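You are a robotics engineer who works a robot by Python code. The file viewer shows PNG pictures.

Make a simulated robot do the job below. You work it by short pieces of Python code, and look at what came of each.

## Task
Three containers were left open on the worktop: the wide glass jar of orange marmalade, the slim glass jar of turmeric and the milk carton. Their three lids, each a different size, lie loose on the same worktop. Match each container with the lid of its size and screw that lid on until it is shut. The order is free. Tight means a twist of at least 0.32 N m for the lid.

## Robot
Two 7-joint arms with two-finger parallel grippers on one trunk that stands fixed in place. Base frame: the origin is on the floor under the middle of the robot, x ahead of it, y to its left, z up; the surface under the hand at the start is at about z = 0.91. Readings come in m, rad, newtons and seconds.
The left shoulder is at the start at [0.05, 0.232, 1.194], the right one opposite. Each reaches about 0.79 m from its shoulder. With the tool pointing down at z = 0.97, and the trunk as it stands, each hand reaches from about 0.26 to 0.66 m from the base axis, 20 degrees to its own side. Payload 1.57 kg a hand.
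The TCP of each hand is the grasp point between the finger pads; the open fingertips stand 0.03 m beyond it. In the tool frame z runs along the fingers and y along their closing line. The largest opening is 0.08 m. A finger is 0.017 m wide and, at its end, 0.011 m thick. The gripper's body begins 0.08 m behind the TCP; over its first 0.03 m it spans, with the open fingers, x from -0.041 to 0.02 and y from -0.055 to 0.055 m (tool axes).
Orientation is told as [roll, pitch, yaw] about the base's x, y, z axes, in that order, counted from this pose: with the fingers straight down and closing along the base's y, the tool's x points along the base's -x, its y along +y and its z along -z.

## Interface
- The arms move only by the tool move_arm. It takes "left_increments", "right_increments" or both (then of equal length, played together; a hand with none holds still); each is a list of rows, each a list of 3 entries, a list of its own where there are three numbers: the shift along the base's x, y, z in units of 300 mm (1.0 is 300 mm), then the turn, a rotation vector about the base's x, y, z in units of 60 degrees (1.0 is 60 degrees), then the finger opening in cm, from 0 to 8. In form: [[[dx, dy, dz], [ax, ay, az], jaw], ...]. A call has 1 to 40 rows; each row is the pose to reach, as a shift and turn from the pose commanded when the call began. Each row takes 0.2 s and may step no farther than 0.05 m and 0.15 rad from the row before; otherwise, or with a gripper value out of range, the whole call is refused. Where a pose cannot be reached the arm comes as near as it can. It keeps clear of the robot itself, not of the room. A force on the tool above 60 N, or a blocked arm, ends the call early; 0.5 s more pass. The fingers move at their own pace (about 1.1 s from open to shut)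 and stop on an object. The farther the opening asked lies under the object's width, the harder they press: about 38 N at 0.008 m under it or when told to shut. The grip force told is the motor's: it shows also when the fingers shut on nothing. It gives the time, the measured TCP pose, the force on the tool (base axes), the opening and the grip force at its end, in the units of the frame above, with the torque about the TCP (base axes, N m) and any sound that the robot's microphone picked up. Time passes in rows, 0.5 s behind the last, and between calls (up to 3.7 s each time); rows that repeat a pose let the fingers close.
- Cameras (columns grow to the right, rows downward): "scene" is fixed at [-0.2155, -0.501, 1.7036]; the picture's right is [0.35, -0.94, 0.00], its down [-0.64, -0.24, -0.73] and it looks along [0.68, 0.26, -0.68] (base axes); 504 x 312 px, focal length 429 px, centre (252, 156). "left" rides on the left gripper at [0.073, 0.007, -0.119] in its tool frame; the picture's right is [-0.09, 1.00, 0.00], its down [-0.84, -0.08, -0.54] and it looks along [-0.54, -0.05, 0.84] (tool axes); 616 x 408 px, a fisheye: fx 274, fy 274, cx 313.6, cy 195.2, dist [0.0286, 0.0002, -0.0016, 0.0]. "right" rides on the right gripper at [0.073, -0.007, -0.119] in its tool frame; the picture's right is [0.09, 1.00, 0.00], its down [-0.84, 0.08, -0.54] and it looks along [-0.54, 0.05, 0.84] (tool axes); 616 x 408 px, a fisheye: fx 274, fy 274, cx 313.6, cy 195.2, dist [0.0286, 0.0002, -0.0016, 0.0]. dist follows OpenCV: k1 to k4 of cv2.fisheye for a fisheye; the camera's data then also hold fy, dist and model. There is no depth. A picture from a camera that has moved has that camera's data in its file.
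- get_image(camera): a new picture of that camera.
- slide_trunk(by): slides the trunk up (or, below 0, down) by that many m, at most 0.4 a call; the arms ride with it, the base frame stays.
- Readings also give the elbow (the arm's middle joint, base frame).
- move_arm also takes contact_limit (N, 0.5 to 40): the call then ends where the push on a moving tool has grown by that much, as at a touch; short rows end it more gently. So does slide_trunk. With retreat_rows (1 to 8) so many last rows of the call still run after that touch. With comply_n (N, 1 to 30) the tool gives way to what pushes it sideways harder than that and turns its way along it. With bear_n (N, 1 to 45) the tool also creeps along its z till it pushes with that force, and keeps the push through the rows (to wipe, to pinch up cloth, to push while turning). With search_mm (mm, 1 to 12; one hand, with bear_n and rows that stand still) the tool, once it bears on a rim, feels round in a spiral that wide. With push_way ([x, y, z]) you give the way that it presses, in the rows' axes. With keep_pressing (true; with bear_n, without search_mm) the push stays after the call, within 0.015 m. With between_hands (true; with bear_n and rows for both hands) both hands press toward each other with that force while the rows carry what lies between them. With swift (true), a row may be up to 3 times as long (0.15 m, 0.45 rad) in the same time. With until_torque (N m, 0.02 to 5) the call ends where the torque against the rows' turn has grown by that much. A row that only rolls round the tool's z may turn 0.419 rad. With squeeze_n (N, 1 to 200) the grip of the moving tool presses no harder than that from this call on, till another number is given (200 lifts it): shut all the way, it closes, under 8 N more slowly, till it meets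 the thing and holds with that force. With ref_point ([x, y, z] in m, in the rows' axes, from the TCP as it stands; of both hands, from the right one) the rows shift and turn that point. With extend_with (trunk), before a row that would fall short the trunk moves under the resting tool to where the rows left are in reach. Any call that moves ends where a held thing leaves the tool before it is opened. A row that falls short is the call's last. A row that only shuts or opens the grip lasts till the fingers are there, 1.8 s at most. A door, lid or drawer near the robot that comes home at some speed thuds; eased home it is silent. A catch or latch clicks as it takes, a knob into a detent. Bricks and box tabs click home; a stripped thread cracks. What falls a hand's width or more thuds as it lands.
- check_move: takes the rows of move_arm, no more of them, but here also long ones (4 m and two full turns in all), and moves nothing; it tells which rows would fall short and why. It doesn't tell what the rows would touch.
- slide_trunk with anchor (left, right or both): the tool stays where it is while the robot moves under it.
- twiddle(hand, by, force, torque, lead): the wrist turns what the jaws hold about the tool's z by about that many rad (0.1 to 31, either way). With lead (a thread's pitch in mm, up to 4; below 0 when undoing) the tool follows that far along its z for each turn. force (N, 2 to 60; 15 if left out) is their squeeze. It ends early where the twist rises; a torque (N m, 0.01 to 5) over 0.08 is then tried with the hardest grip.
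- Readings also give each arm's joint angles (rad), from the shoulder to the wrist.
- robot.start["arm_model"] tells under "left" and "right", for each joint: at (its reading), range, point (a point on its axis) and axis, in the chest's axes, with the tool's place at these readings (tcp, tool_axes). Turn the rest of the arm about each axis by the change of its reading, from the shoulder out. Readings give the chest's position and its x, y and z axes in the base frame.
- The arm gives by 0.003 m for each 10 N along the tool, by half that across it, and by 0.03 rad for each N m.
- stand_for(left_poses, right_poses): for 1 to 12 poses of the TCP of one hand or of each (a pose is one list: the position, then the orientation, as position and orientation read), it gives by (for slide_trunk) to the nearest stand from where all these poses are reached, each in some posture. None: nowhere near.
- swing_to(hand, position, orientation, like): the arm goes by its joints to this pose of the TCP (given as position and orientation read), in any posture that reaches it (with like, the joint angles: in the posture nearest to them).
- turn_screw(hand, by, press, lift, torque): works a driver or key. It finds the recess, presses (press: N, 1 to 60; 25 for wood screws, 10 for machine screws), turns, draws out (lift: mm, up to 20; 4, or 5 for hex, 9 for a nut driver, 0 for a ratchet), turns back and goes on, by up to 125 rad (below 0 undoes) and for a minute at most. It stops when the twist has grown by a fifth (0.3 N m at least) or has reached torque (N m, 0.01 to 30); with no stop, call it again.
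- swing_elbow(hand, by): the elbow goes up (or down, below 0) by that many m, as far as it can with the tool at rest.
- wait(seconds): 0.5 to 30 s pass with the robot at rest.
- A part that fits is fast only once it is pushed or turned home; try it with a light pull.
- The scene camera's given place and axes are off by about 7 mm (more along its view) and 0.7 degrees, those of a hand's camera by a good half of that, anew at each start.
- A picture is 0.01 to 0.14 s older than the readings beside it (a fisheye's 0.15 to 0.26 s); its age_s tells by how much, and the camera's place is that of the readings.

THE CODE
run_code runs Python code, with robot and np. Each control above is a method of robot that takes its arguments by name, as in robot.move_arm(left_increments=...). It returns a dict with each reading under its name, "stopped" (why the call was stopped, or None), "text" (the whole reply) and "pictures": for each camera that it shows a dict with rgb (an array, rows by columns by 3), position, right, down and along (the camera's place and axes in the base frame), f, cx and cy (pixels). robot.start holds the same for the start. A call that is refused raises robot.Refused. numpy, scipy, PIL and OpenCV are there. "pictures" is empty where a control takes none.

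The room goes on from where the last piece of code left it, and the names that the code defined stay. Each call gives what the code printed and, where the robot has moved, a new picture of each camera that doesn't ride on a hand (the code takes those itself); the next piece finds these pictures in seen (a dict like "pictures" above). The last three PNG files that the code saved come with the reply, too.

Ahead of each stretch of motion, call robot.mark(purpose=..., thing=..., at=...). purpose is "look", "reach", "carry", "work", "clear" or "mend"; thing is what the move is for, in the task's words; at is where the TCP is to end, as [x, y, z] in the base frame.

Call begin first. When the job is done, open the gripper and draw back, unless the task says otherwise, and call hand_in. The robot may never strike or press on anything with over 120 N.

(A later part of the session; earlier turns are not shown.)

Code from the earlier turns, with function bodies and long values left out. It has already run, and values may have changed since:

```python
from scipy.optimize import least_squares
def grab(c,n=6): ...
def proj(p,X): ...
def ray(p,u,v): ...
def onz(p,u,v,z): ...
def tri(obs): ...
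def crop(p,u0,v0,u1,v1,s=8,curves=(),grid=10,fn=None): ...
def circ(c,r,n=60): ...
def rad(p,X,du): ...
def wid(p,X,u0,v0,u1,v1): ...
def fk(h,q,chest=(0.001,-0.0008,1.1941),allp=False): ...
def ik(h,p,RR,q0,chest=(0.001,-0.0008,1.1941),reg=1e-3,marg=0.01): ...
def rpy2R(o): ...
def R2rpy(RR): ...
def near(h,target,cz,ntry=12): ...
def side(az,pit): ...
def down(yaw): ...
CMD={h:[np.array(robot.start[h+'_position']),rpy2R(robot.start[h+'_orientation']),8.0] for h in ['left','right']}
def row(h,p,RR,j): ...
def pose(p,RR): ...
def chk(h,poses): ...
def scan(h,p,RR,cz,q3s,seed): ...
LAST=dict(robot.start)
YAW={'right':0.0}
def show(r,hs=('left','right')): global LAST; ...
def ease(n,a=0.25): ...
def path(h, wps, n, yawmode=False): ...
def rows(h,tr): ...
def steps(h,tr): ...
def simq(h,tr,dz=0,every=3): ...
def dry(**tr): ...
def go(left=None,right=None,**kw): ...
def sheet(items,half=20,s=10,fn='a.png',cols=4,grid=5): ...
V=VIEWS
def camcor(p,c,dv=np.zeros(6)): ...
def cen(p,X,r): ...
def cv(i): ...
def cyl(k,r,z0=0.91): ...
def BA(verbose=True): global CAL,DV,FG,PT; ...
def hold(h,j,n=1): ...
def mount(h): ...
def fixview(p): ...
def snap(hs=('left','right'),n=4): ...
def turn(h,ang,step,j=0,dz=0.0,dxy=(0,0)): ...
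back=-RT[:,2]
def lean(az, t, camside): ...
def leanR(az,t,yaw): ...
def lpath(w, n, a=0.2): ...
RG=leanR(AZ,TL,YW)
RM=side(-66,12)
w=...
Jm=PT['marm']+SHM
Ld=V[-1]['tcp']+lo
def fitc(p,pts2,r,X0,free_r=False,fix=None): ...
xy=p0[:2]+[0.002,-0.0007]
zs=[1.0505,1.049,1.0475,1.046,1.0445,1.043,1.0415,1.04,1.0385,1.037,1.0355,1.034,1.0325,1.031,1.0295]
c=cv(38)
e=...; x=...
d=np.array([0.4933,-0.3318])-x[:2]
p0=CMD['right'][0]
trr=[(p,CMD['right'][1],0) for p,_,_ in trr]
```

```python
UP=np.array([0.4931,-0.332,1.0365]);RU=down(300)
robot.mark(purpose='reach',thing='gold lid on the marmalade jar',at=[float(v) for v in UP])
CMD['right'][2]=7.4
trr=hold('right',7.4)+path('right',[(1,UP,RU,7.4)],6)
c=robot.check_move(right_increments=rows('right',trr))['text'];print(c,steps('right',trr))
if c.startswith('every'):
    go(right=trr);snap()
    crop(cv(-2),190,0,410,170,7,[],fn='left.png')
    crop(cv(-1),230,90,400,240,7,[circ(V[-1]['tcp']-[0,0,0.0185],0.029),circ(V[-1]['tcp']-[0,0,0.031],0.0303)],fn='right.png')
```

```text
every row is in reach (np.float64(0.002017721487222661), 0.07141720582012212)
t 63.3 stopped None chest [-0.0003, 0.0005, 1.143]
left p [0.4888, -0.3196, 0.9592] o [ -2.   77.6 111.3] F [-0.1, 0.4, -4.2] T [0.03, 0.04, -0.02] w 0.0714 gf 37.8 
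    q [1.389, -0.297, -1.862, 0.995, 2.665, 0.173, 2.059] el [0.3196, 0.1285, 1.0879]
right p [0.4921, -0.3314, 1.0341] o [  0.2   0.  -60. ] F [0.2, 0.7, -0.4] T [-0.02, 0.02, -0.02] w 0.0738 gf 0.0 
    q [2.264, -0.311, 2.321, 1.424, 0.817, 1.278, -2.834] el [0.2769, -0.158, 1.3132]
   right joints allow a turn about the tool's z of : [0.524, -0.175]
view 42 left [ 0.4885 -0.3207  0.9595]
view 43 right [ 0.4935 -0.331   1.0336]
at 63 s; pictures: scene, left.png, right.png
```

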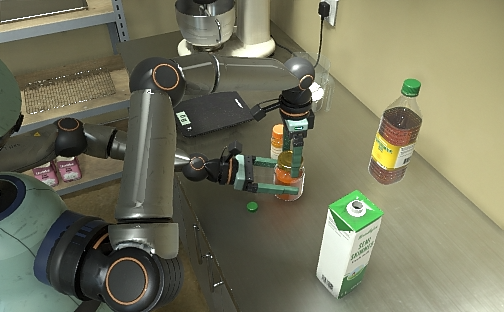

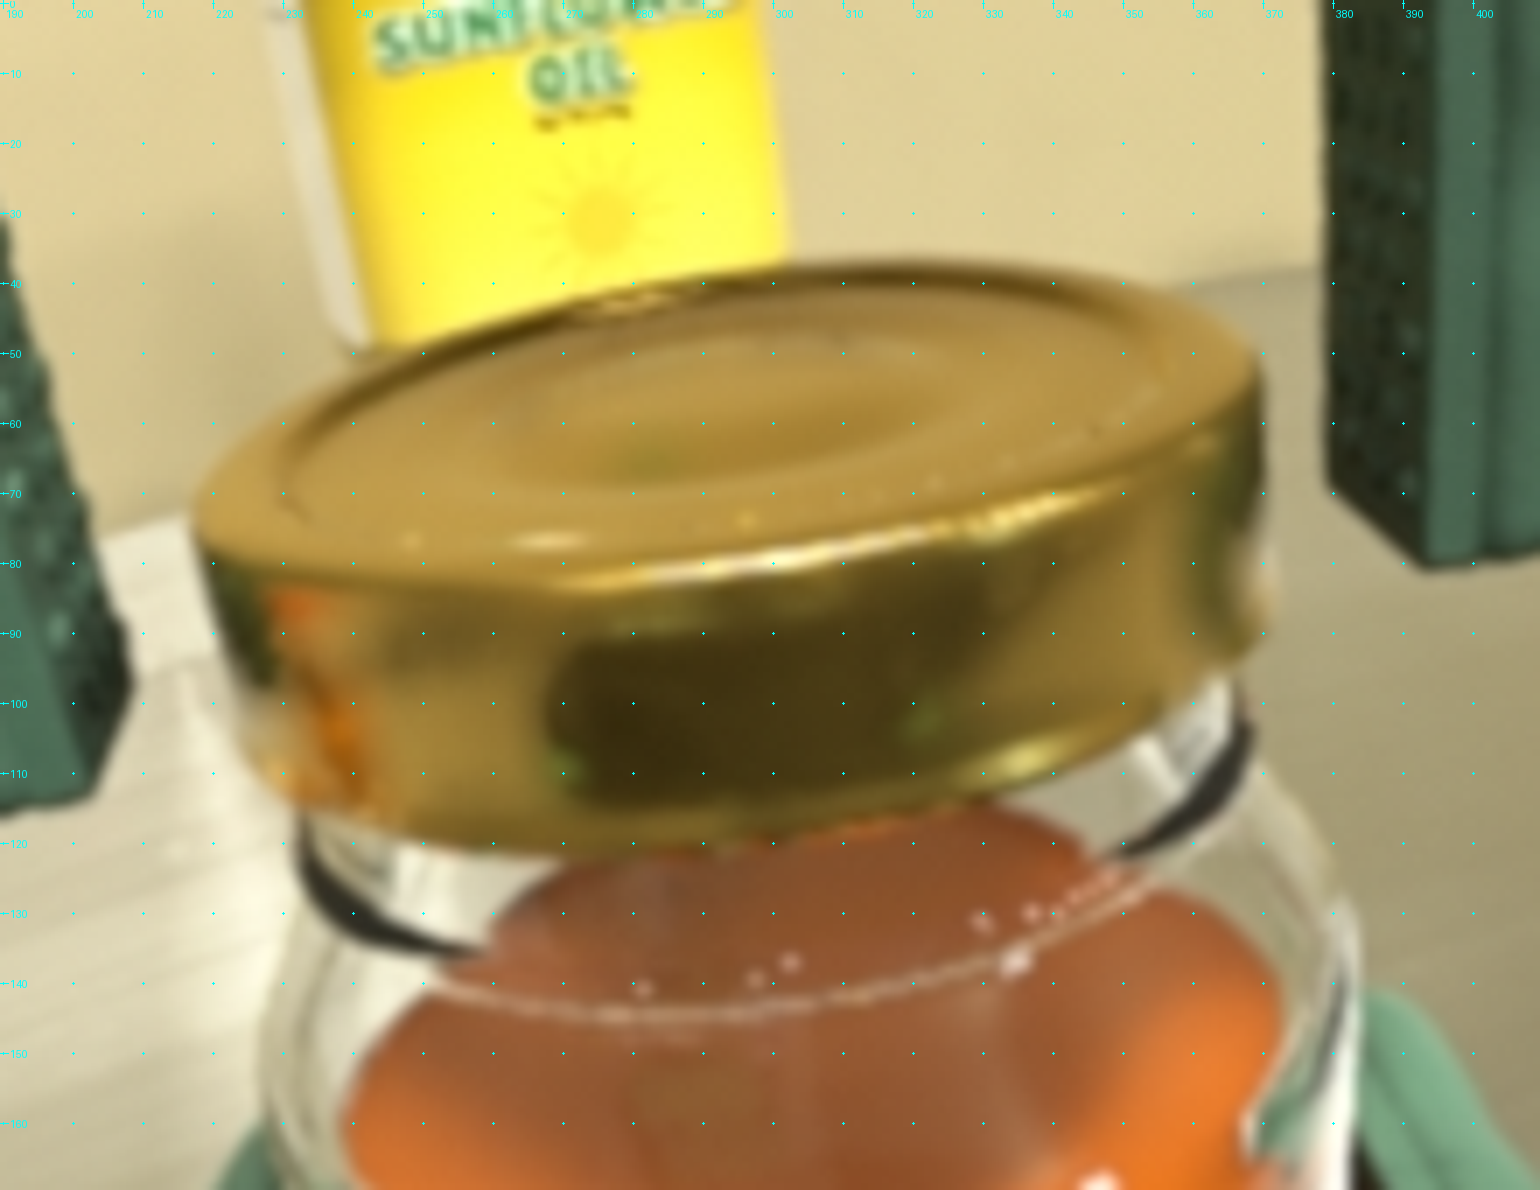

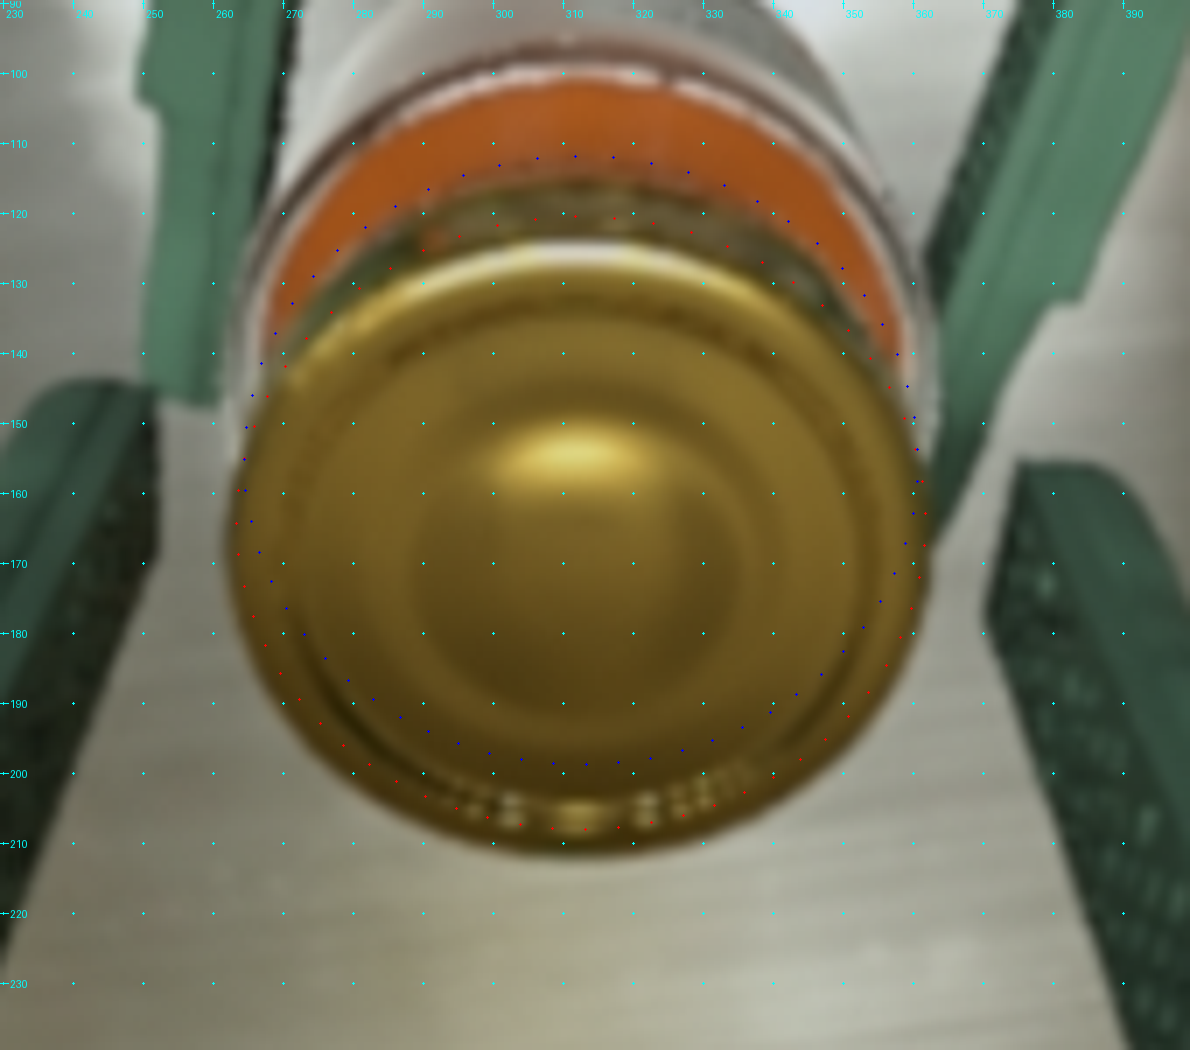

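```python
robot.mark(purpose='work',thing='gold lid on the wide glass jar of orange marmalade',at=[0.493,-0.332,1.033])
go(right=[(CMD['right'][0]+RU@[-0.0005,0,0]-[0,0,0.0005],RU,0)])
r=go(right=turn('right',5.7,0.25),bear_n=4,until_torque=0.3);snap()
crop(cv(-2),190,0,410,290,4,[],fn='left.png')
```

```text
t 64.5 stopped None chest [-0.0003, 0.0007, 1.143]
left p [0.4885, -0.3198, 0.9592] o [ -2.6  77.6 110.8] F [-0.2, -0.2, -3.9] T [0.02, 0.02, -0.02] w 0.0714 gf 37.8 
    q [1.389, -0.298, -1.864, 0.997, 2.665, 0.173, 2.059] el [0.3198, 0.1263, 1.0873]
right p [0.4924, -0.3313, 1.0342] o [  0.3   0.  -60. ] F [1.0, 1.0, 0.4] T [0.02, 0.0, 0.0] w 0.06 gf 37.8 
    q [2.264, -0.309, 2.321, 1.424, 0.817, 1.276, -2.834] el [0.2769, -0.158, 1.3132]
   right joints allow a turn about the tool's z of : [0.698, -0.175]
t 68.9 stopped stopped in row 20 (right hand): the torque grew by the amount asked; the commanded pose is now the measured one chest [-0.0004, 0.0006, 1.1431]
left p [0.4891, -0.321, 0.9595] o [ -2.8  77.8 110.6] F [-1.5, -0.9, -3.9] T [0.03, -0.04, 0.47] w 0.0714 gf 37.6 
    q [1.388, -0.298, -1.864, 0.991, 2.663, 0.173, 2.059] el [0.3198, 0.1263, 1.0873]
right p [0.4933, -0.3319, 1.0314] o [ 0.2 -0.2 41.5] F [2.2, 1.0, 1.7] T [0.02, -0.04, -0.46] w 0.06 gf 38.0 
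    q [2.121, -0.4, 2.086, 1.421, 1.03, 1.405, 1.576] el [0.2909, -0.1335, 1.2817]
   right joints allow a turn about the tool's z of : [0.0, -4.712]
   stopped in row 20 (right hand) : the torque grew by the amount asked; the commanded pose is now the measured one
view 44 left [ 0.4902 -0.3218  0.9599]
view 45 right [ 0.494  -0.3308  1.0312]
at 69 s; pictures: scene, right.png, left.png
```

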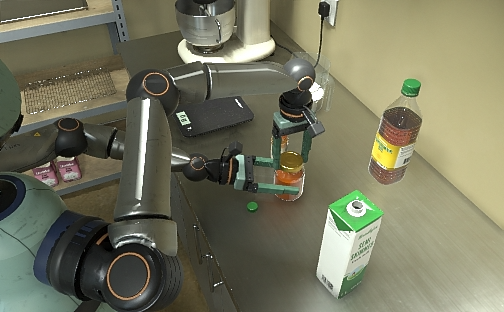

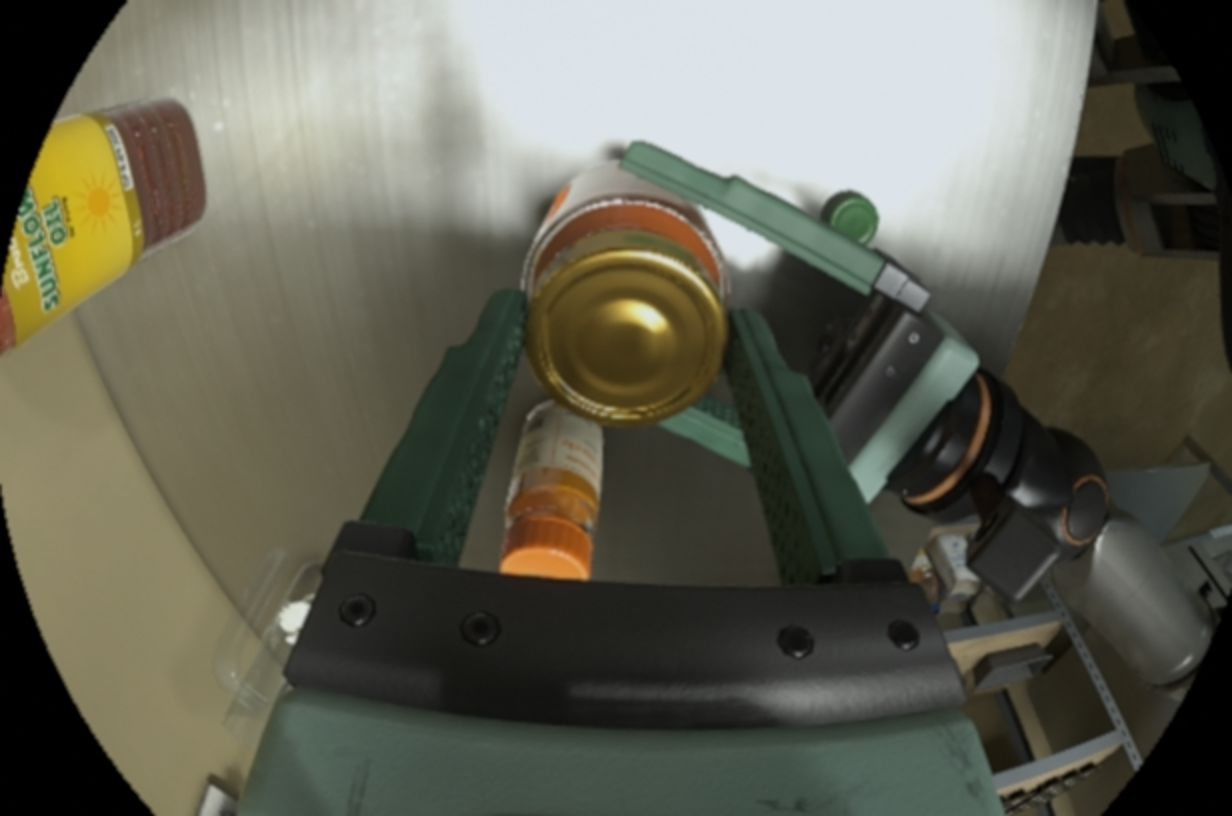

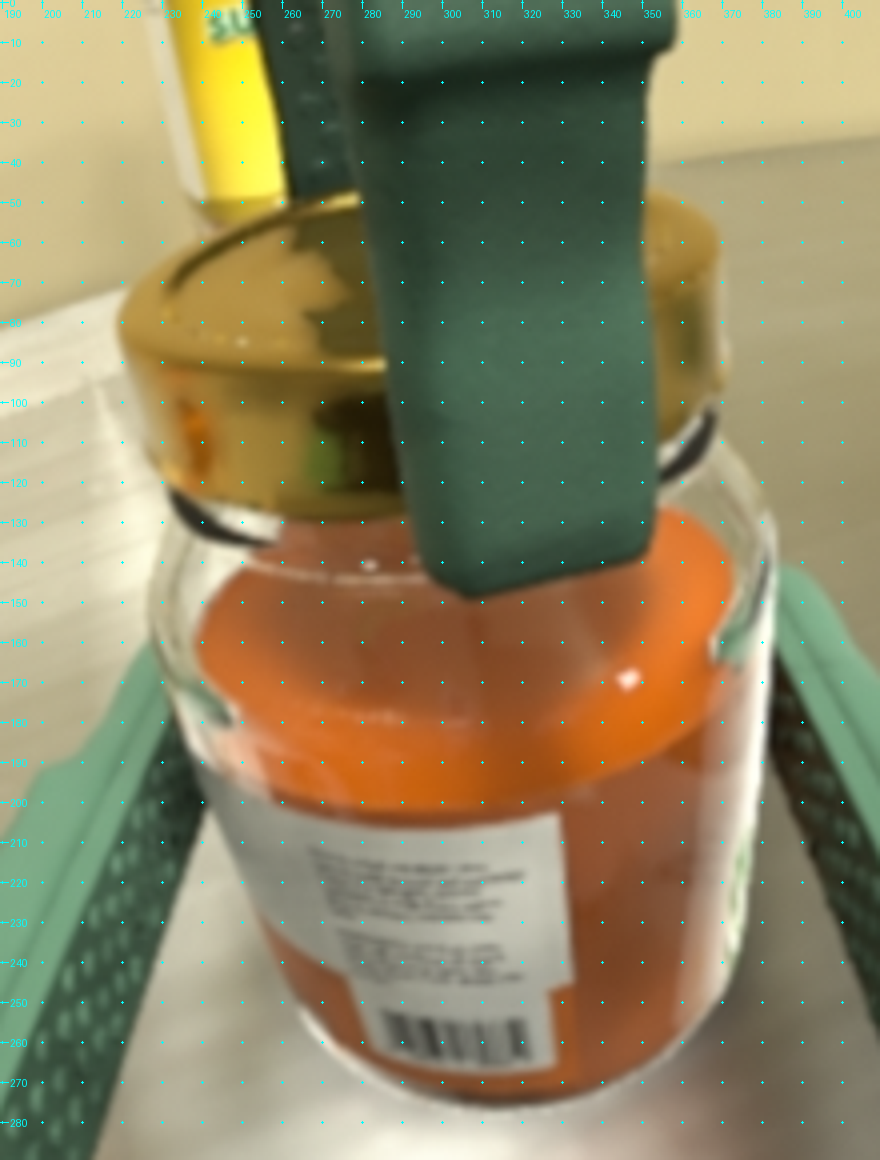

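```python
r=go(right=turn('right',0.09,0.03));snap(('left',))
crop(cv(-1),190,0,410,290,4,[],fn='left.png')
```

```text
t 69.8 stopped None chest [-0.0003, 0.0006, 1.1431]
left p [0.4884, -0.3209, 0.9594] o [ -2.2  77.4 110.1] F [0.1, -0.7, -4.6] T [0.04, 0.01, -0.5] w 0.0714 gf 38.0 
    q [1.381, -0.291, -1.847, 0.99, 2.646, 0.143, 2.056] el [0.3201, 0.1291, 1.0858]
right p [0.4931, -0.3313, 1.0318] o [ 0.3 -0.1 38.4] F [0.5, 0.8, 2.1] T [0.05, 0.07, 0.54] w 0.06 gf 37.8 
    q [2.114, -0.403, 2.075, 1.422, 1.037, 1.414, 1.625] el [0.2932, -0.134, 1.2771]
   right joints allow a turn about the tool's z of : [0.0, -4.887]
view 46 left [ 0.4888 -0.3196  0.9593]
at 70 s; pictures: scene, left.png
```

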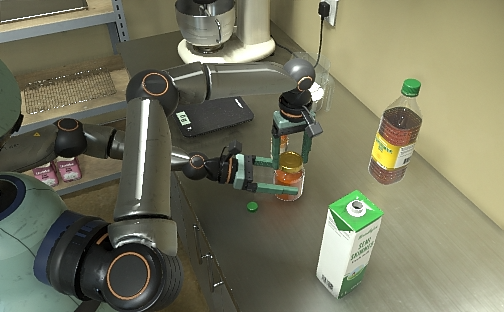

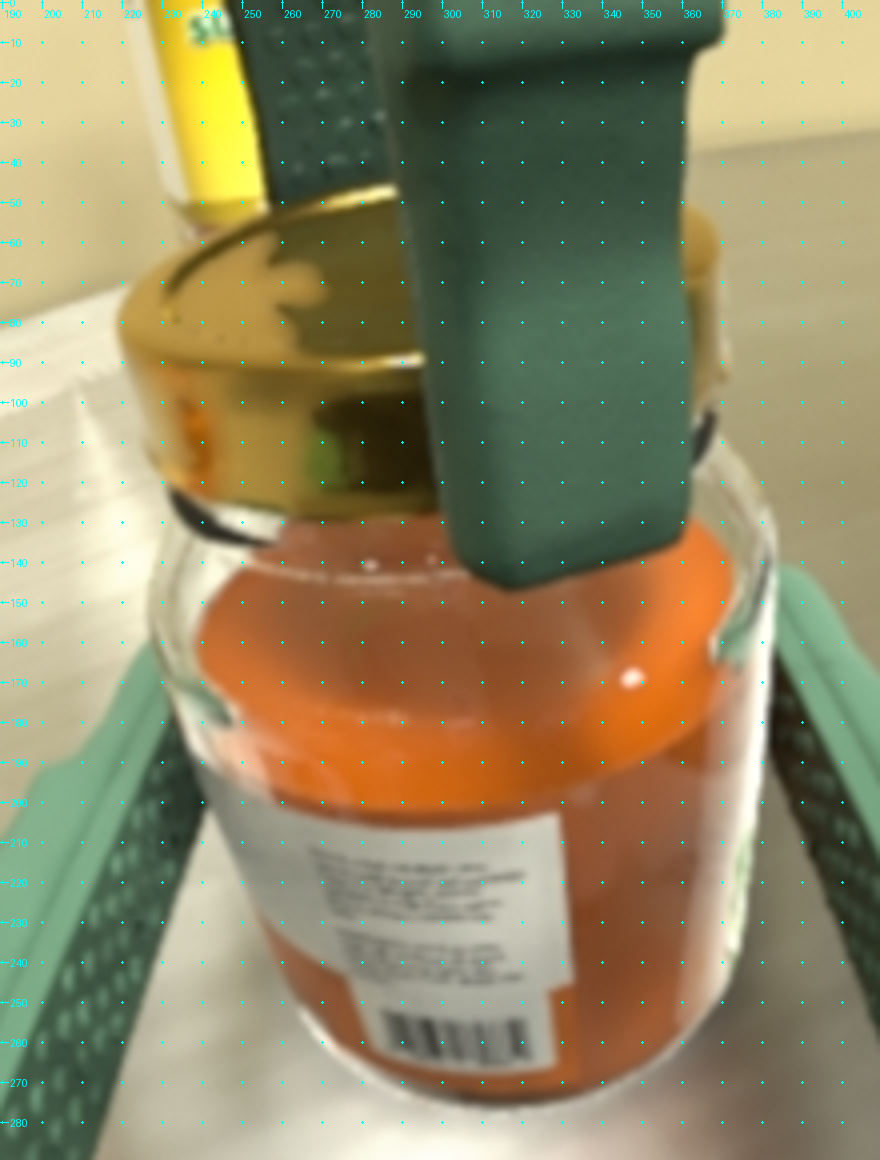

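```python
r=robot.wait(seconds=0.5);show(r)
YAW['right']=float(np.degrees(R2rpy(CMD['right'][1])[2]));print(YAW)
Gr=PT['green'].copy()
for az,t in [(-100,10.5),(-110,11.5),(-120,12.5)]:
  for yw in [az+360,az+180]:
    RR=leanR(az,t,yw);p=np.array([*Gr[:2],0.916])-0.026*RR[:,2]
    q,e,er=ik('right',p,RR,np.array([2.2,-0.35,2.5,1.9,0.8,0.9,0]),LAST['chest position'],reg=1e-4)
    print(az,t,yw,q.round(2),round(e,4),p,'cam',p+RR@[0.095,0,-0.11])
    p=np.array([*PT['spout'][:2],1.17])-0.026*RR[:,2]
    q,e,er=ik('right',p,RR,q,LAST['chest position'],reg=1e-4);print('    carton',q.round(2),round(e,4))
scan('right',np.array([*PT['spout'][:2],1.17]),down(0),1.144,[1.2,1.4,1.8,2.0,2.2],0)
```

```text
t 70.3 stopped None chest [-0.0002, 0.0006, 1.1431]
left p [0.4886, -0.321, 0.9594] o [ -2.1  77.5 110.2] F [0.8, -1.1, -5.2] T [0.04, 0.02, -0.51] w 0.0714 gf 37.6 
    q [1.382, -0.291, -1.848, 0.99, 2.649, 0.145, 2.056] el [0.3185, 0.1271, 1.0848]
right p [0.4932, -0.3314, 1.0319] o [ 0.5 -0.2 38.4] F [-1.6, 0.0, 1.0] T [0.06, 0.1, 0.51] w 0.06 gf 38.0 
    q [2.114, -0.403, 2.075, 1.421, 1.037, 1.414, 1.625] el [0.2931, -0.1349, 1.2783]
   left_mean force : [0.24, -0.21, -5.12]
   right_mean force : [-0.59, 0.26, 1.19]
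{'right': 36.32552421129419}
-100 10.5 260 [ 2.34 -0.36  2.54  1.93  1.09  0.99 -2.45] 0.0 [ 0.4096 -0.2729  0.9416] cam [ 0.4223 -0.2007  1.067 ]
    carton [ 2.7   0.09  1.92  1.41  0.48  1.66 -2.61] 0.0
-100 10.5 80 [ 2.32 -0.39  2.51  1.93  1.12  1.02  0.67] 0.0 [ 0.4096 -0.2729  0.9416] cam [ 0.3899 -0.3847  1.0324]
    carton [2.68 0.08 1.9  1.41 0.5  1.67 0.51] 0.0
-110 11.5 250 [ 2.35 -0.36  2.54  1.97  1.14  0.97 -2.33] 0.0 [ 0.4086 -0.2731  0.9415] cam [ 0.4329 -0.2063  1.0682]
    carton [ 2.71  0.08  1.9   1.43  0.51  1.65 -2.47] 0.0
-110 11.5 70 [ 2.33 -0.39  2.51  1.97  1.18  1.    0.79] 0.0 [ 0.4086 -0.2731  0.9415] cam [ 0.3693 -0.3812  1.0303]
    carton [2.69 0.08 1.88 1.43 0.53 1.66 0.66] 0.0
-120 12.5 240 [ 2.36 -0.37  2.54  2.01  1.21  0.95 -2.22] 0.0 [ 0.4076 -0.2731  0.9414] cam [ 0.442  -0.2134  1.0693]
    carton [ 2.71  0.07  1.88  1.46  0.55  1.63 -2.32] 0.0
-120 12.5 60 [ 2.35 -0.39  2.52  2.01  1.23  0.97  0.91] 0.0 [ 0.4076 -0.2731  0.9414] cam [ 0.3493 -0.3741  1.0282]
    carton [2.7  0.07 1.86 1.46 0.56 1.64 0.81] 0.0
    [ 2.01 -0.06  1.2   1.61  1.09  1.91  0.  ] elbow [ 0.315 -0.234  1.276] yaw@q7=0 82.0
    [ 2.19 -0.11  1.4   1.61  0.94  1.75  0.  ] elbow [ 0.289 -0.22   1.318] yaw@q7=0 88.0
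    [ 2.55 -0.1   1.8   1.61  0.6   1.49  0.  ] elbow [ 0.22  -0.223  1.386] yaw@q7=0 103.0
    [ 2.73 -0.04  2.    1.61  0.4   1.4   0.  ] elbow [ 0.177 -0.24   1.411] yaw@q7=0 113.0
    [2.9  0.06 2.2  1.61 0.16 1.34 0.  ] elbow [ 0.132 -0.268  1.426] yaw@q7=0 124.0
at 70 s; pictures: scene
```

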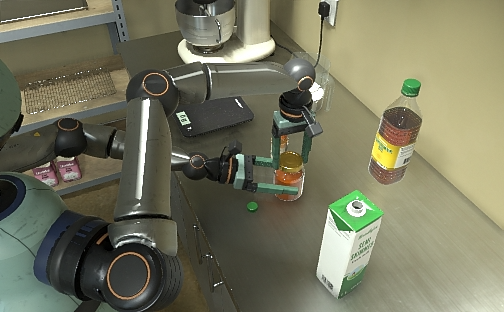

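```python
pl,Rl=CMD['left'][0].copy(),CMD['left'][1];pr,Rr=CMD['right'][0].copy(),CMD['right'][1]
robot.mark(purpose='clear',thing='wide glass jar of orange marmalade',at=[0.493,-0.332,1.065])
dn=np.array([0,0,-0.0012])
tl=[(pl,Rl,0),(pl+dn,Rl,0),(pl+dn,Rl,0),(pl+dn,Rl,8),(pl+dn,Rl,8)]
trr=[(pr,Rr,7.6),(pr,Rr,7.6),(pr,Rr,7.6),(pr+[0,0,0.004],Rr,7.6),(pr+[0,0,0.012],Rr,7.6)]
r=go(left=tl,right=trr)
AZ,TL,YW=-108,11.3,252
RGr=leanR(AZ,TL,YW);GGr=np.array([*Gr[:2],0.9165])-0.026*RGr[:2,2];print(GGr)
back=-RM[:,2]
tl=path('left',[(0.4,pl+0.075*back,Rl,8),(1,pl+0.24*back+[0,0,0.02],Rl,8)],14)
w=[(0,*CMD['right'][0],AZ,0,YAW['right'],7.6),(0.15,0.49,-0.33,1.068,AZ,0.5,62,7.3),(0.65,0.425,-0.285,1.062,AZ,8.5,182,5.5),(1,*(GGr+[0,0,0.028]),AZ,TL,YW,4.5)]
trr=lpath(w,33,0.12);tl=tl+[tl[-1]]*19
c=robot.check_move(left_increments=rows('left',tl+tl[-1:]),right_increments=rows('right',trr+[(GGr,RGr,4.5)]))['text'];print(c,steps('right',trr),steps('left',tl))
for p,RR,j in trr[18::2]:
    cs=np.array([p+RR@[x,y,-0.08] for x in (-0.041,0.02) for y in (-.055,0,.055)]);d=np.linalg.norm(cs[:,:2]-[0.493,-0.332],axis=1);i=d.argmin();print(p.round(3),d[i].round(3),cs[i,2].round(3))
if c.startswith('every') and r['left_grip_width']>0.078 and steps('right',trr)[1]<0.15:
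    robot.mark(purpose='reach',thing='green lid of the milk carton',at=[float(v) for v in GGr])
    go(left=tl,right=trr);YAW['right']=YW;snap()
    crop(cv(-1),250,100,380,200,9,[circ(PT['green'],0.0125),circ([*PT['green'][:2],0.910],0.013)],fn='a.png')
```

```text
t 72.0 stopped None chest [0.0002, -0.0003, 1.1432]
left p [0.4894, -0.3192, 0.9584] o [ -2.2  77.6 110.6] F [0.1, 0.1, -0.3] T [-0.01, 0.01, 0.01] w 0.0798 gf 0.1 
    q [1.375, -0.291, -1.848, 0.99, 2.646, 0.154, 2.054] el [0.3202, 0.1288, 1.0841]
right p [0.4931, -0.3305, 1.0431] o [ 0.4 -0.1 37.4] F [0.0, 0.0, -0.5] T [-0.01, 0.03, 0.01] w 0.0763 gf 0.1 
    q [2.161, -0.384, 2.119, 1.405, 0.981, 1.408, 1.674] el [0.2872, -0.1373, 1.2908]
   left joints allow a turn about the tool's z of : [5.934, -1.222]
   right joints allow a turn about the tool's z of : [0.175, -4.887]
Traceback (most recent call last):
  File "code47", line 9, in <module>
    RGr=leanR(AZ,TL,YW);GGr=np.array([*Gr[:2],0.9165])-0.026*RGr[:2,2];print(GGr)
                            ~~~~~~~~~~~~~~~~~~~~~~~~~~^~~~~~~~~~~~~~~~
ValueError: operands could not be broadcast together with shapes (3,) (2,)
at 72 s; pictures: scene
```

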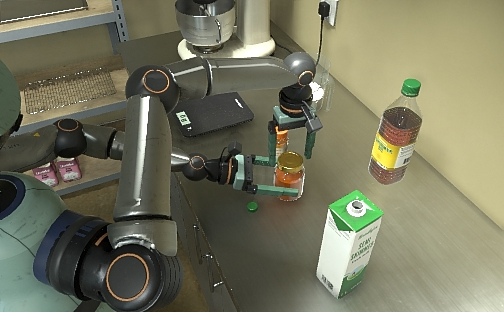

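```python
GGr=np.array([*Gr[:2],0.9165])-0.026*RGr[:,2];print(GGr)
back=-RM[:,2]
tl=path('left',[(0.4,pl+0.075*back,Rl,8),(1,pl+0.24*back+[0,0,0.02],Rl,8)],14)
w=[(0,*CMD['right'][0],AZ,0,YAW['right'],7.6),(0.15,0.49,-0.33,1.068,AZ,0.5,62,7.3),(0.65,0.425,-0.285,1.062,AZ,8.5,178,5.5),(1,*(GGr+[0,0,0.028]),AZ,TL,YW,4.5)]
trr=lpath(w,34,0.12);tl=tl+[tl[-1]]*20
c=robot.check_move(left_increments=rows('left',tl+tl[-1:]),right_increments=rows('right',trr+[(GGr,RGr,4.5)]))['text'];print(c,steps('right',trr),steps('left',tl))
for p,RR,j in trr[18::2]+[(GGr,RGr,4.5)]:
    cs=np.array([p+RR@[x,y,-0.08] for x in (-0.041,-0.01,0.02) for y in (-.055,0,.055)]);d=np.linalg.norm(cs[:,:2]-[0.493,-0.332],axis=1);i=d.argmin();print(p.round(3),d[i].round(3),cs[i,2].round(3))
print(np.array([RM.T@(p-pl) for p,_,_ in tl[:8]]).round(4))
```

```text
[ 0.4088 -0.2731  0.942 ]
every row is in reach (np.float64(0.01146876547370183), 0.13876202548310362) (np.float64(0.026562765306567662), 1.1268738097847732e-16)
[ 0.434 -0.291  1.064] 0.05 1.143
[ 0.427 -0.286  1.063] 0.06 1.142
[ 0.422 -0.283  1.059] 0.05 1.132
[ 0.418 -0.28   1.048] 0.04 1.122
[ 0.415 -0.278  1.032] 0.035 1.108
[ 0.412 -0.275  1.011] 0.038 1.089
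[ 0.41  -0.274  0.988] 0.045 1.063
[ 0.409 -0.273  0.972] 0.044 1.049
[ 0.409 -0.273  0.942] 0.044 1.018
[[-0.0013  0.     -0.0027]
 [-0.0016  0.     -0.0114]
 [-0.0017  0.     -0.0249]
 [-0.0013  0.     -0.0413]
 [-0.0007  0.     -0.059 ]
 [ 0.0001  0.     -0.0779]
 [ 0.0014  0.     -0.0983]
 [ 0.0034  0.     -0.1202]]
at 72 s; pictures: scene
```

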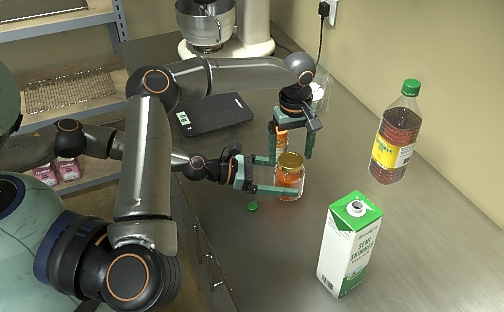

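```python
robot.mark(purpose='reach',thing='green lid of the milk carton',at=[float(v) for v in GGr])
go(left=tl,right=trr);YAW['right']=YW;snap()
crop(cv(-1),250,100,380,200,9,[circ(PT['green'],0.0125),circ([*PT['green'][:2],0.910],0.013)],fn='a.png')
```

```text
t 79.2 stopped None chest [0.0, 0.0002, 1.1419]
left p [0.3942, -0.1065, 1.0316] o [ -2.   77.6 110.5] F [0.3, 0.1, 0.3] T [0.03, -0.02, -0.01] w 0.0798 gf 0.1 
    q [1.824, 0.431, -2.072, 2.152, 2.747, 0.522, 2.107] el [0.319, 0.3388, 1.2003]
right p [0.4092, -0.2722, 0.9702] o [   0.3   11.5 -106.7] F [-0.6, 1.2, 0.5] T [-0.02, 0.01, -0.02] w 0.0442 gf 0.0 
    q [2.443, -0.347, 2.559, 1.957, 1.031, 1.004, -2.3] el [0.2442, -0.143, 1.349]
   left joints allow a turn about the tool's z of : [5.934, -1.047]
   right joints allow a turn about the tool's z of : [0.0, -0.698]
view 47 left [ 0.393  -0.1065  1.0327]
view 48 right [ 0.4093 -0.2729  0.9686]
at 79 s; pictures: scene, left.png, right.png, a.png
```

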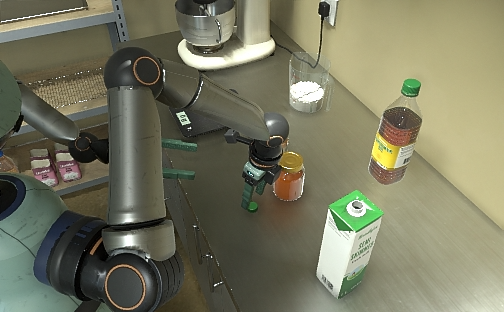

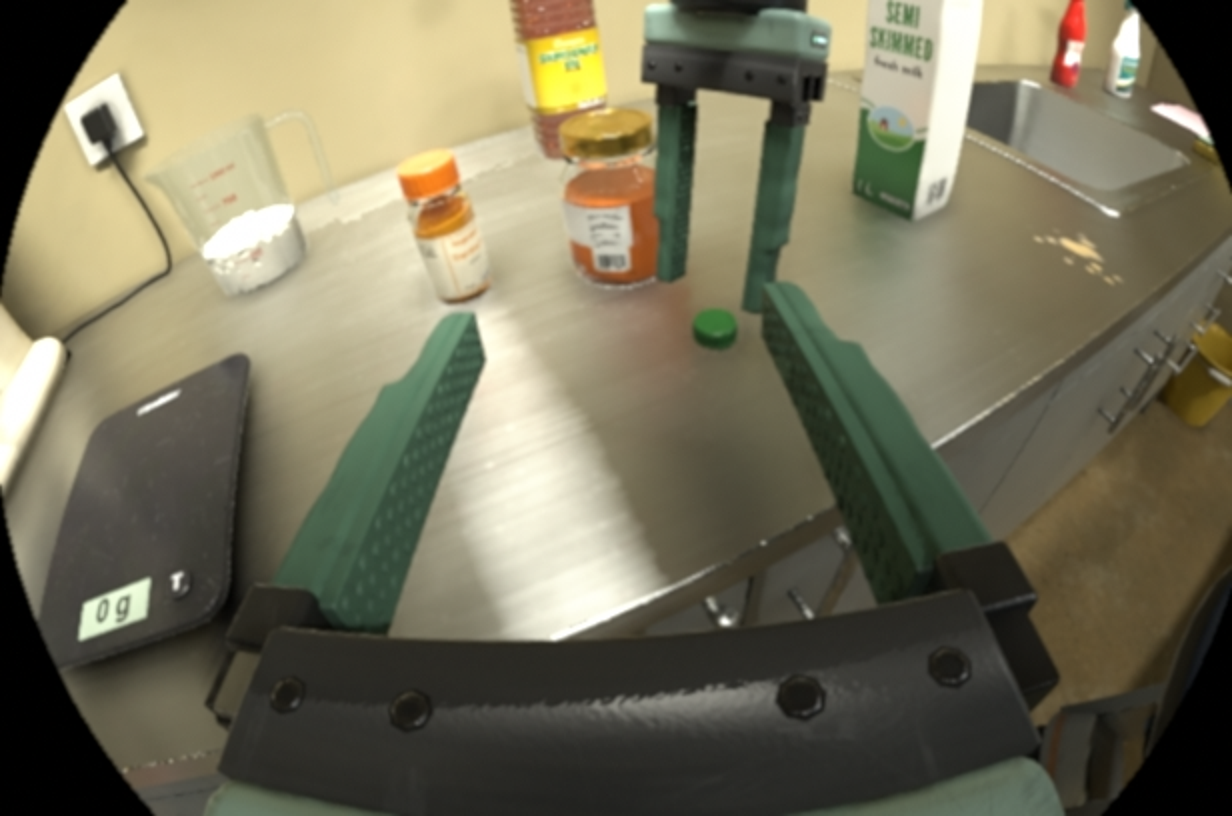

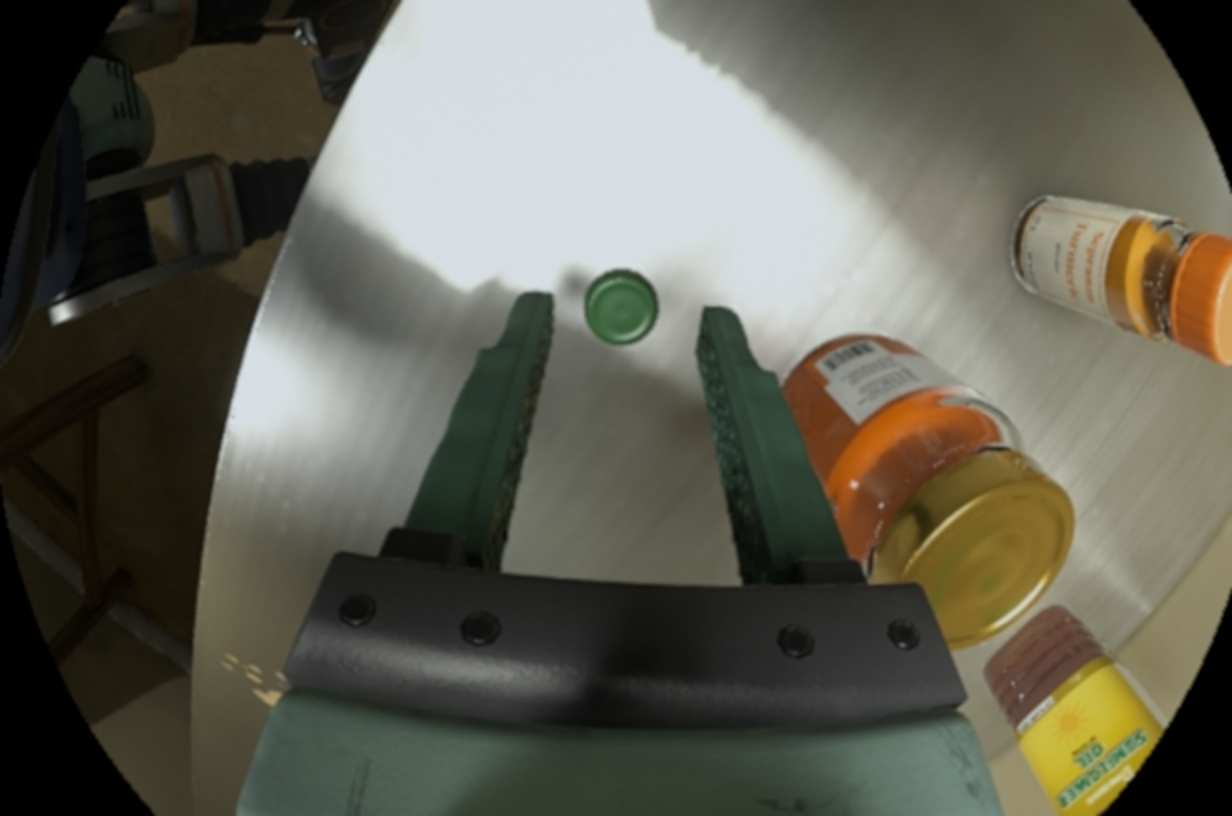

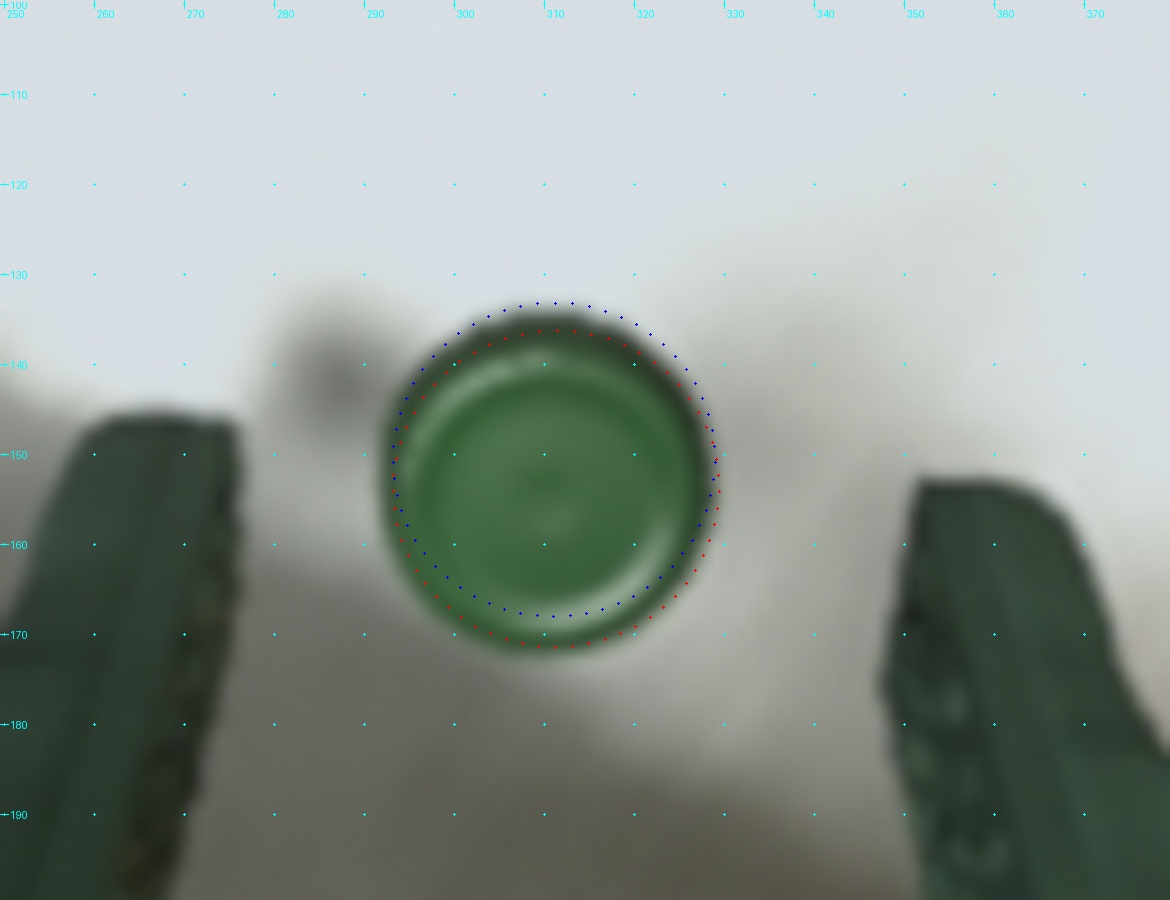

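```python
g=onz(cv(48),310.2,155,0.9205);print(g)
GGr=np.array([*(0.5*(g[:2]+Gr[:2])),0.916])-0.026*RGr[:,2];print(GGr)
r=go(right=[(GGr+[0,0,z],RGr,4.4) for z in [0.024,0.019,0.014,0.009,0.005,0.0025,0.001,0]],contact_limit=4)
if not r['stopped']: go(right=hold('right',0))
snap()
crop(cv(-1),250,100,380,200,8,[],fn='right.png')
crop(cv(-2),270,30,430,190,7,[],fn='left.png')
```

```text
[ 0.4095 -0.2687  0.9205]
[ 0.4084 -0.2733  0.9415]
t 79.9 stopped None chest [-0.0001, 0.0003, 1.1419]
left p [0.3942, -0.1064, 1.0318] o [ -2.2  77.8 110.5] F [0.3, -0.5, 0.4] T [0.0, -0.02, -0.01] w 0.0798 gf 0.0 
    q [1.824, 0.431, -2.072, 2.152, 2.747, 0.522, 2.107] el [0.319, 0.3388, 1.2003]
right p [0.4087, -0.2731, 0.967] o [   0.3   11.5 -106.9] F [0.1, 0.0, -0.7] T [0.03, 0.0, 0.01] w 0.0442 gf 0.0 
    q [2.44, -0.344, 2.562, 1.96, 1.037, 0.995, -2.306] el [0.2455, -0.1407, 1.346]
   right hand out of reach, approached as far as the arm can : row 2 (row 2: the arm would meet the robot's body; short by 0.006 m and 0.0 rad)
   right joints allow a turn about the tool's z of : [0.0, -0.698]
t 80.9 stopped None chest [-0.0001, 0.0003, 1.1419]
left p [0.3942, -0.1064, 1.0317] o [ -2.2  77.8 110.5] F [0.2, 0.0, -0.6] T [-0.04, 0.03, 0.0] w 0.0798 gf 0.0 
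    q [1.824, 0.431, -2.072, 2.152, 2.747, 0.522, 2.107] el [0.319, 0.3388, 1.2003]
right p [0.4087, -0.273, 0.967] o [   0.3   11.5 -106.9] F [0.4, -0.7, 0.3] T [0.01, -0.01, 0.03] w 0.0 gf 26.5 
    q [2.438, -0.344, 2.562, 1.96, 1.037, 0.995, -2.306] el [0.2455, -0.1407, 1.346]
   left_mean force : [0.03, 0.15, -0.14]
   right_mean force : [-0.11, -0.14, 0.0]
   right joints allow a turn about the tool's z of : [0.0, -0.698]
view 49 left [ 0.3929 -0.1065  1.0328]
view 50 right [ 0.4101 -0.2734  0.9674]
at 81 s; pictures: scene, right.png, left.png
```

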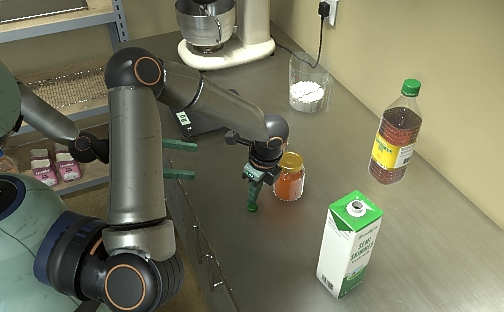

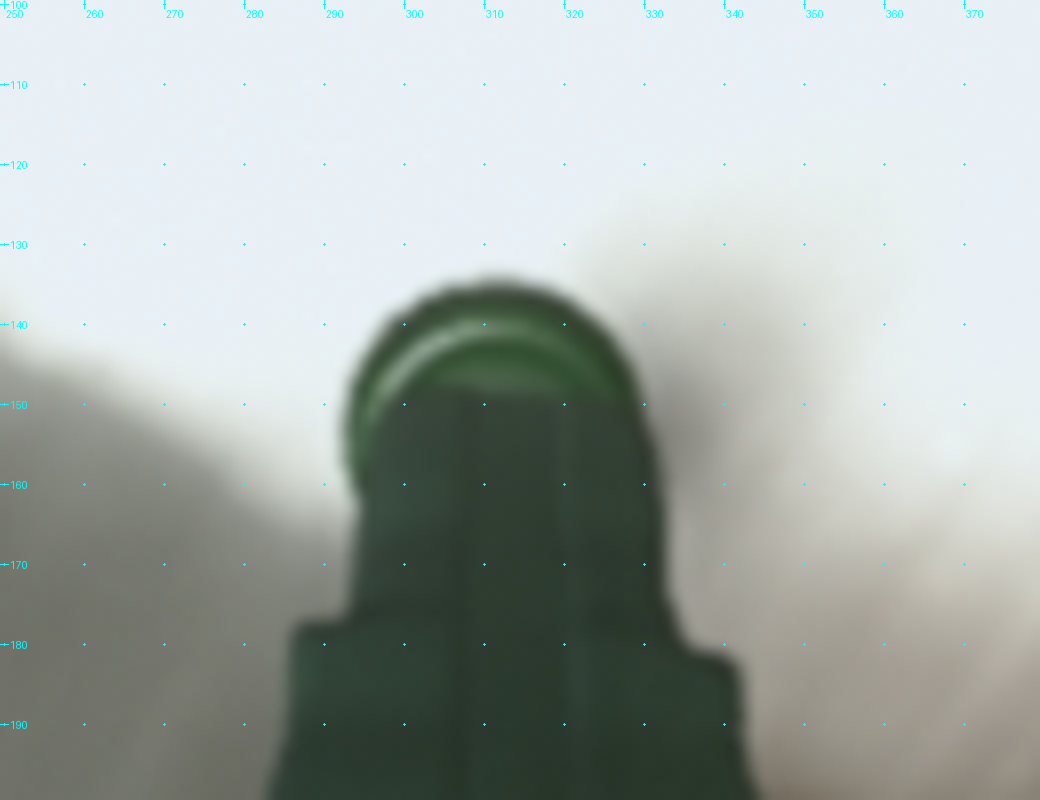

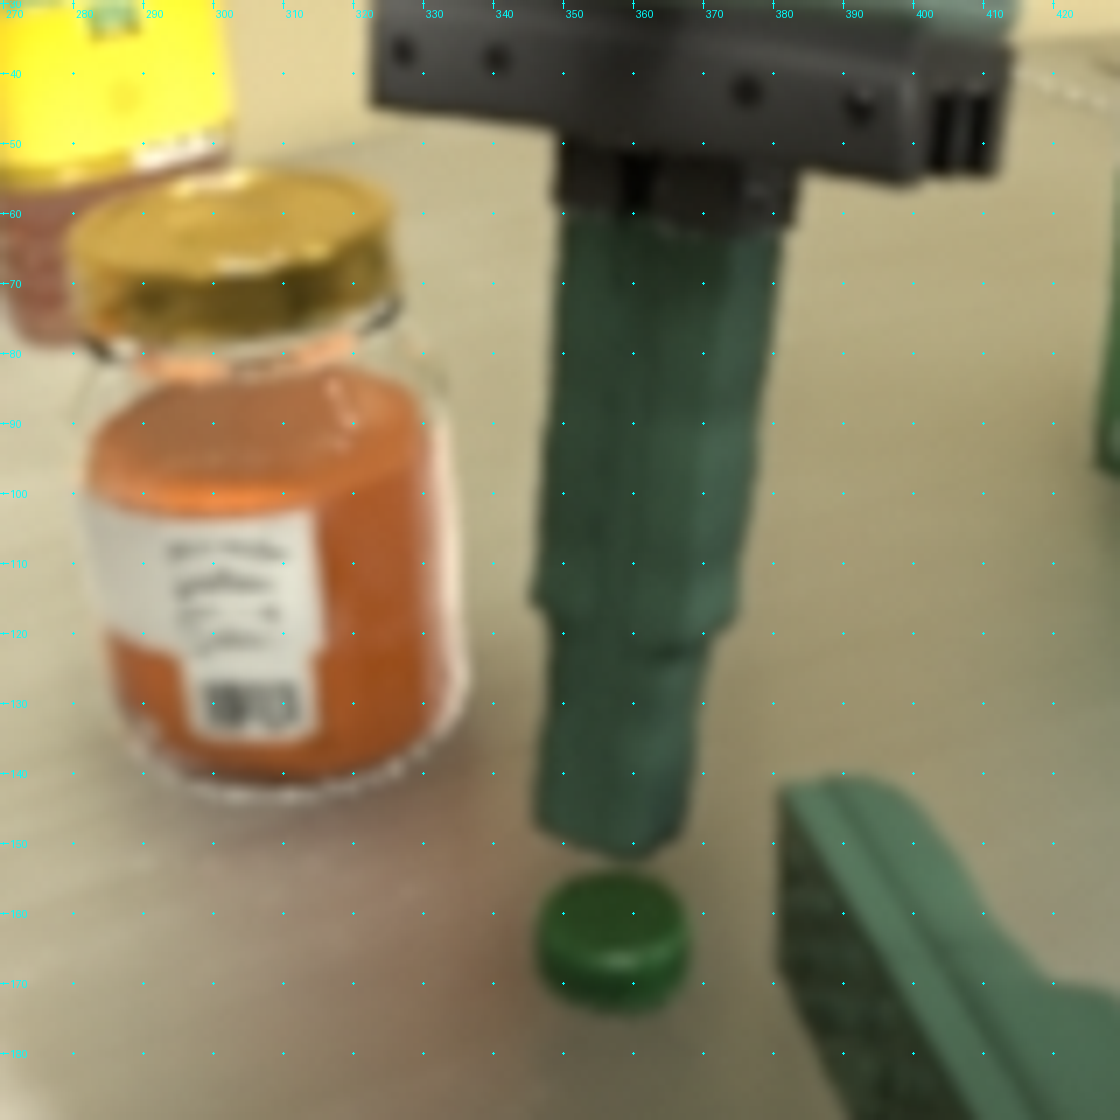

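```python
CMD['right']=[np.array([0.4087,-0.2732,0.9665]),rpy2R(np.radians([0.3,11.5,-106.9])),0]
def ok(r): return not r['stopped'] and not any('out of reach' in k for k in r)
for az,t in [(-107,11.5),(-107,13),(-107,14.5),(-107,16),(-100,14)]:
    RR=leanR(az,t,az+360);p=np.array([0.41,-0.2685,0.9163])-0.026*RR[:,2]
    trr=[(p+[0,0,0.025],RR,4.4)]+[(p+[0,0,z],RR,4.4) for z in [0.02,0.015,0.01,0.005,0.0025,0.001,0]]
    cs=np.array([p+RR@[x,y,-0.08] for x in (-0.041,-0.025,-0.01,0.005,0.02) for y in (-.055,0,.055)]);d=np.linalg.norm(cs[:,:2]-[0.493,-0.332],axis=1);i=d.argmin()
    print(az,t,robot.check_move(right_increments=rows('right',trr))['text'][:200],d[i].round(3),cs[i,2].round(3),ik('right',p,RR,np.array(LAST['right_joint angles']),LAST['chest position'],marg=0.003)[0])
```

```text
-107 11.5 every row is in reach 0.043 1.018 [ 2.3676 -0.3408  2.5626  1.9605  1.1044  0.9616 -2.3563]
-107 13 every row is in reach 0.043 1.017 [ 2.3686 -0.3175  2.5626  1.9621  1.1142  0.9677 -2.3798]
-107 14.5 every row is in reach 0.043 1.016 [ 2.3688 -0.2945  2.562   1.9632  1.124   0.9749 -2.4031]
-107 16 every row is in reach 0.043 1.015 [ 2.3691 -0.2709  2.562   1.9638  1.1325  0.9819 -2.4255]
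-100 14 every row is in reach 0.038 1.013 [ 2.358  -0.2914  2.5622  1.9323  1.0809  0.9952 -2.4795]
at 81 s; pictures: scene
```

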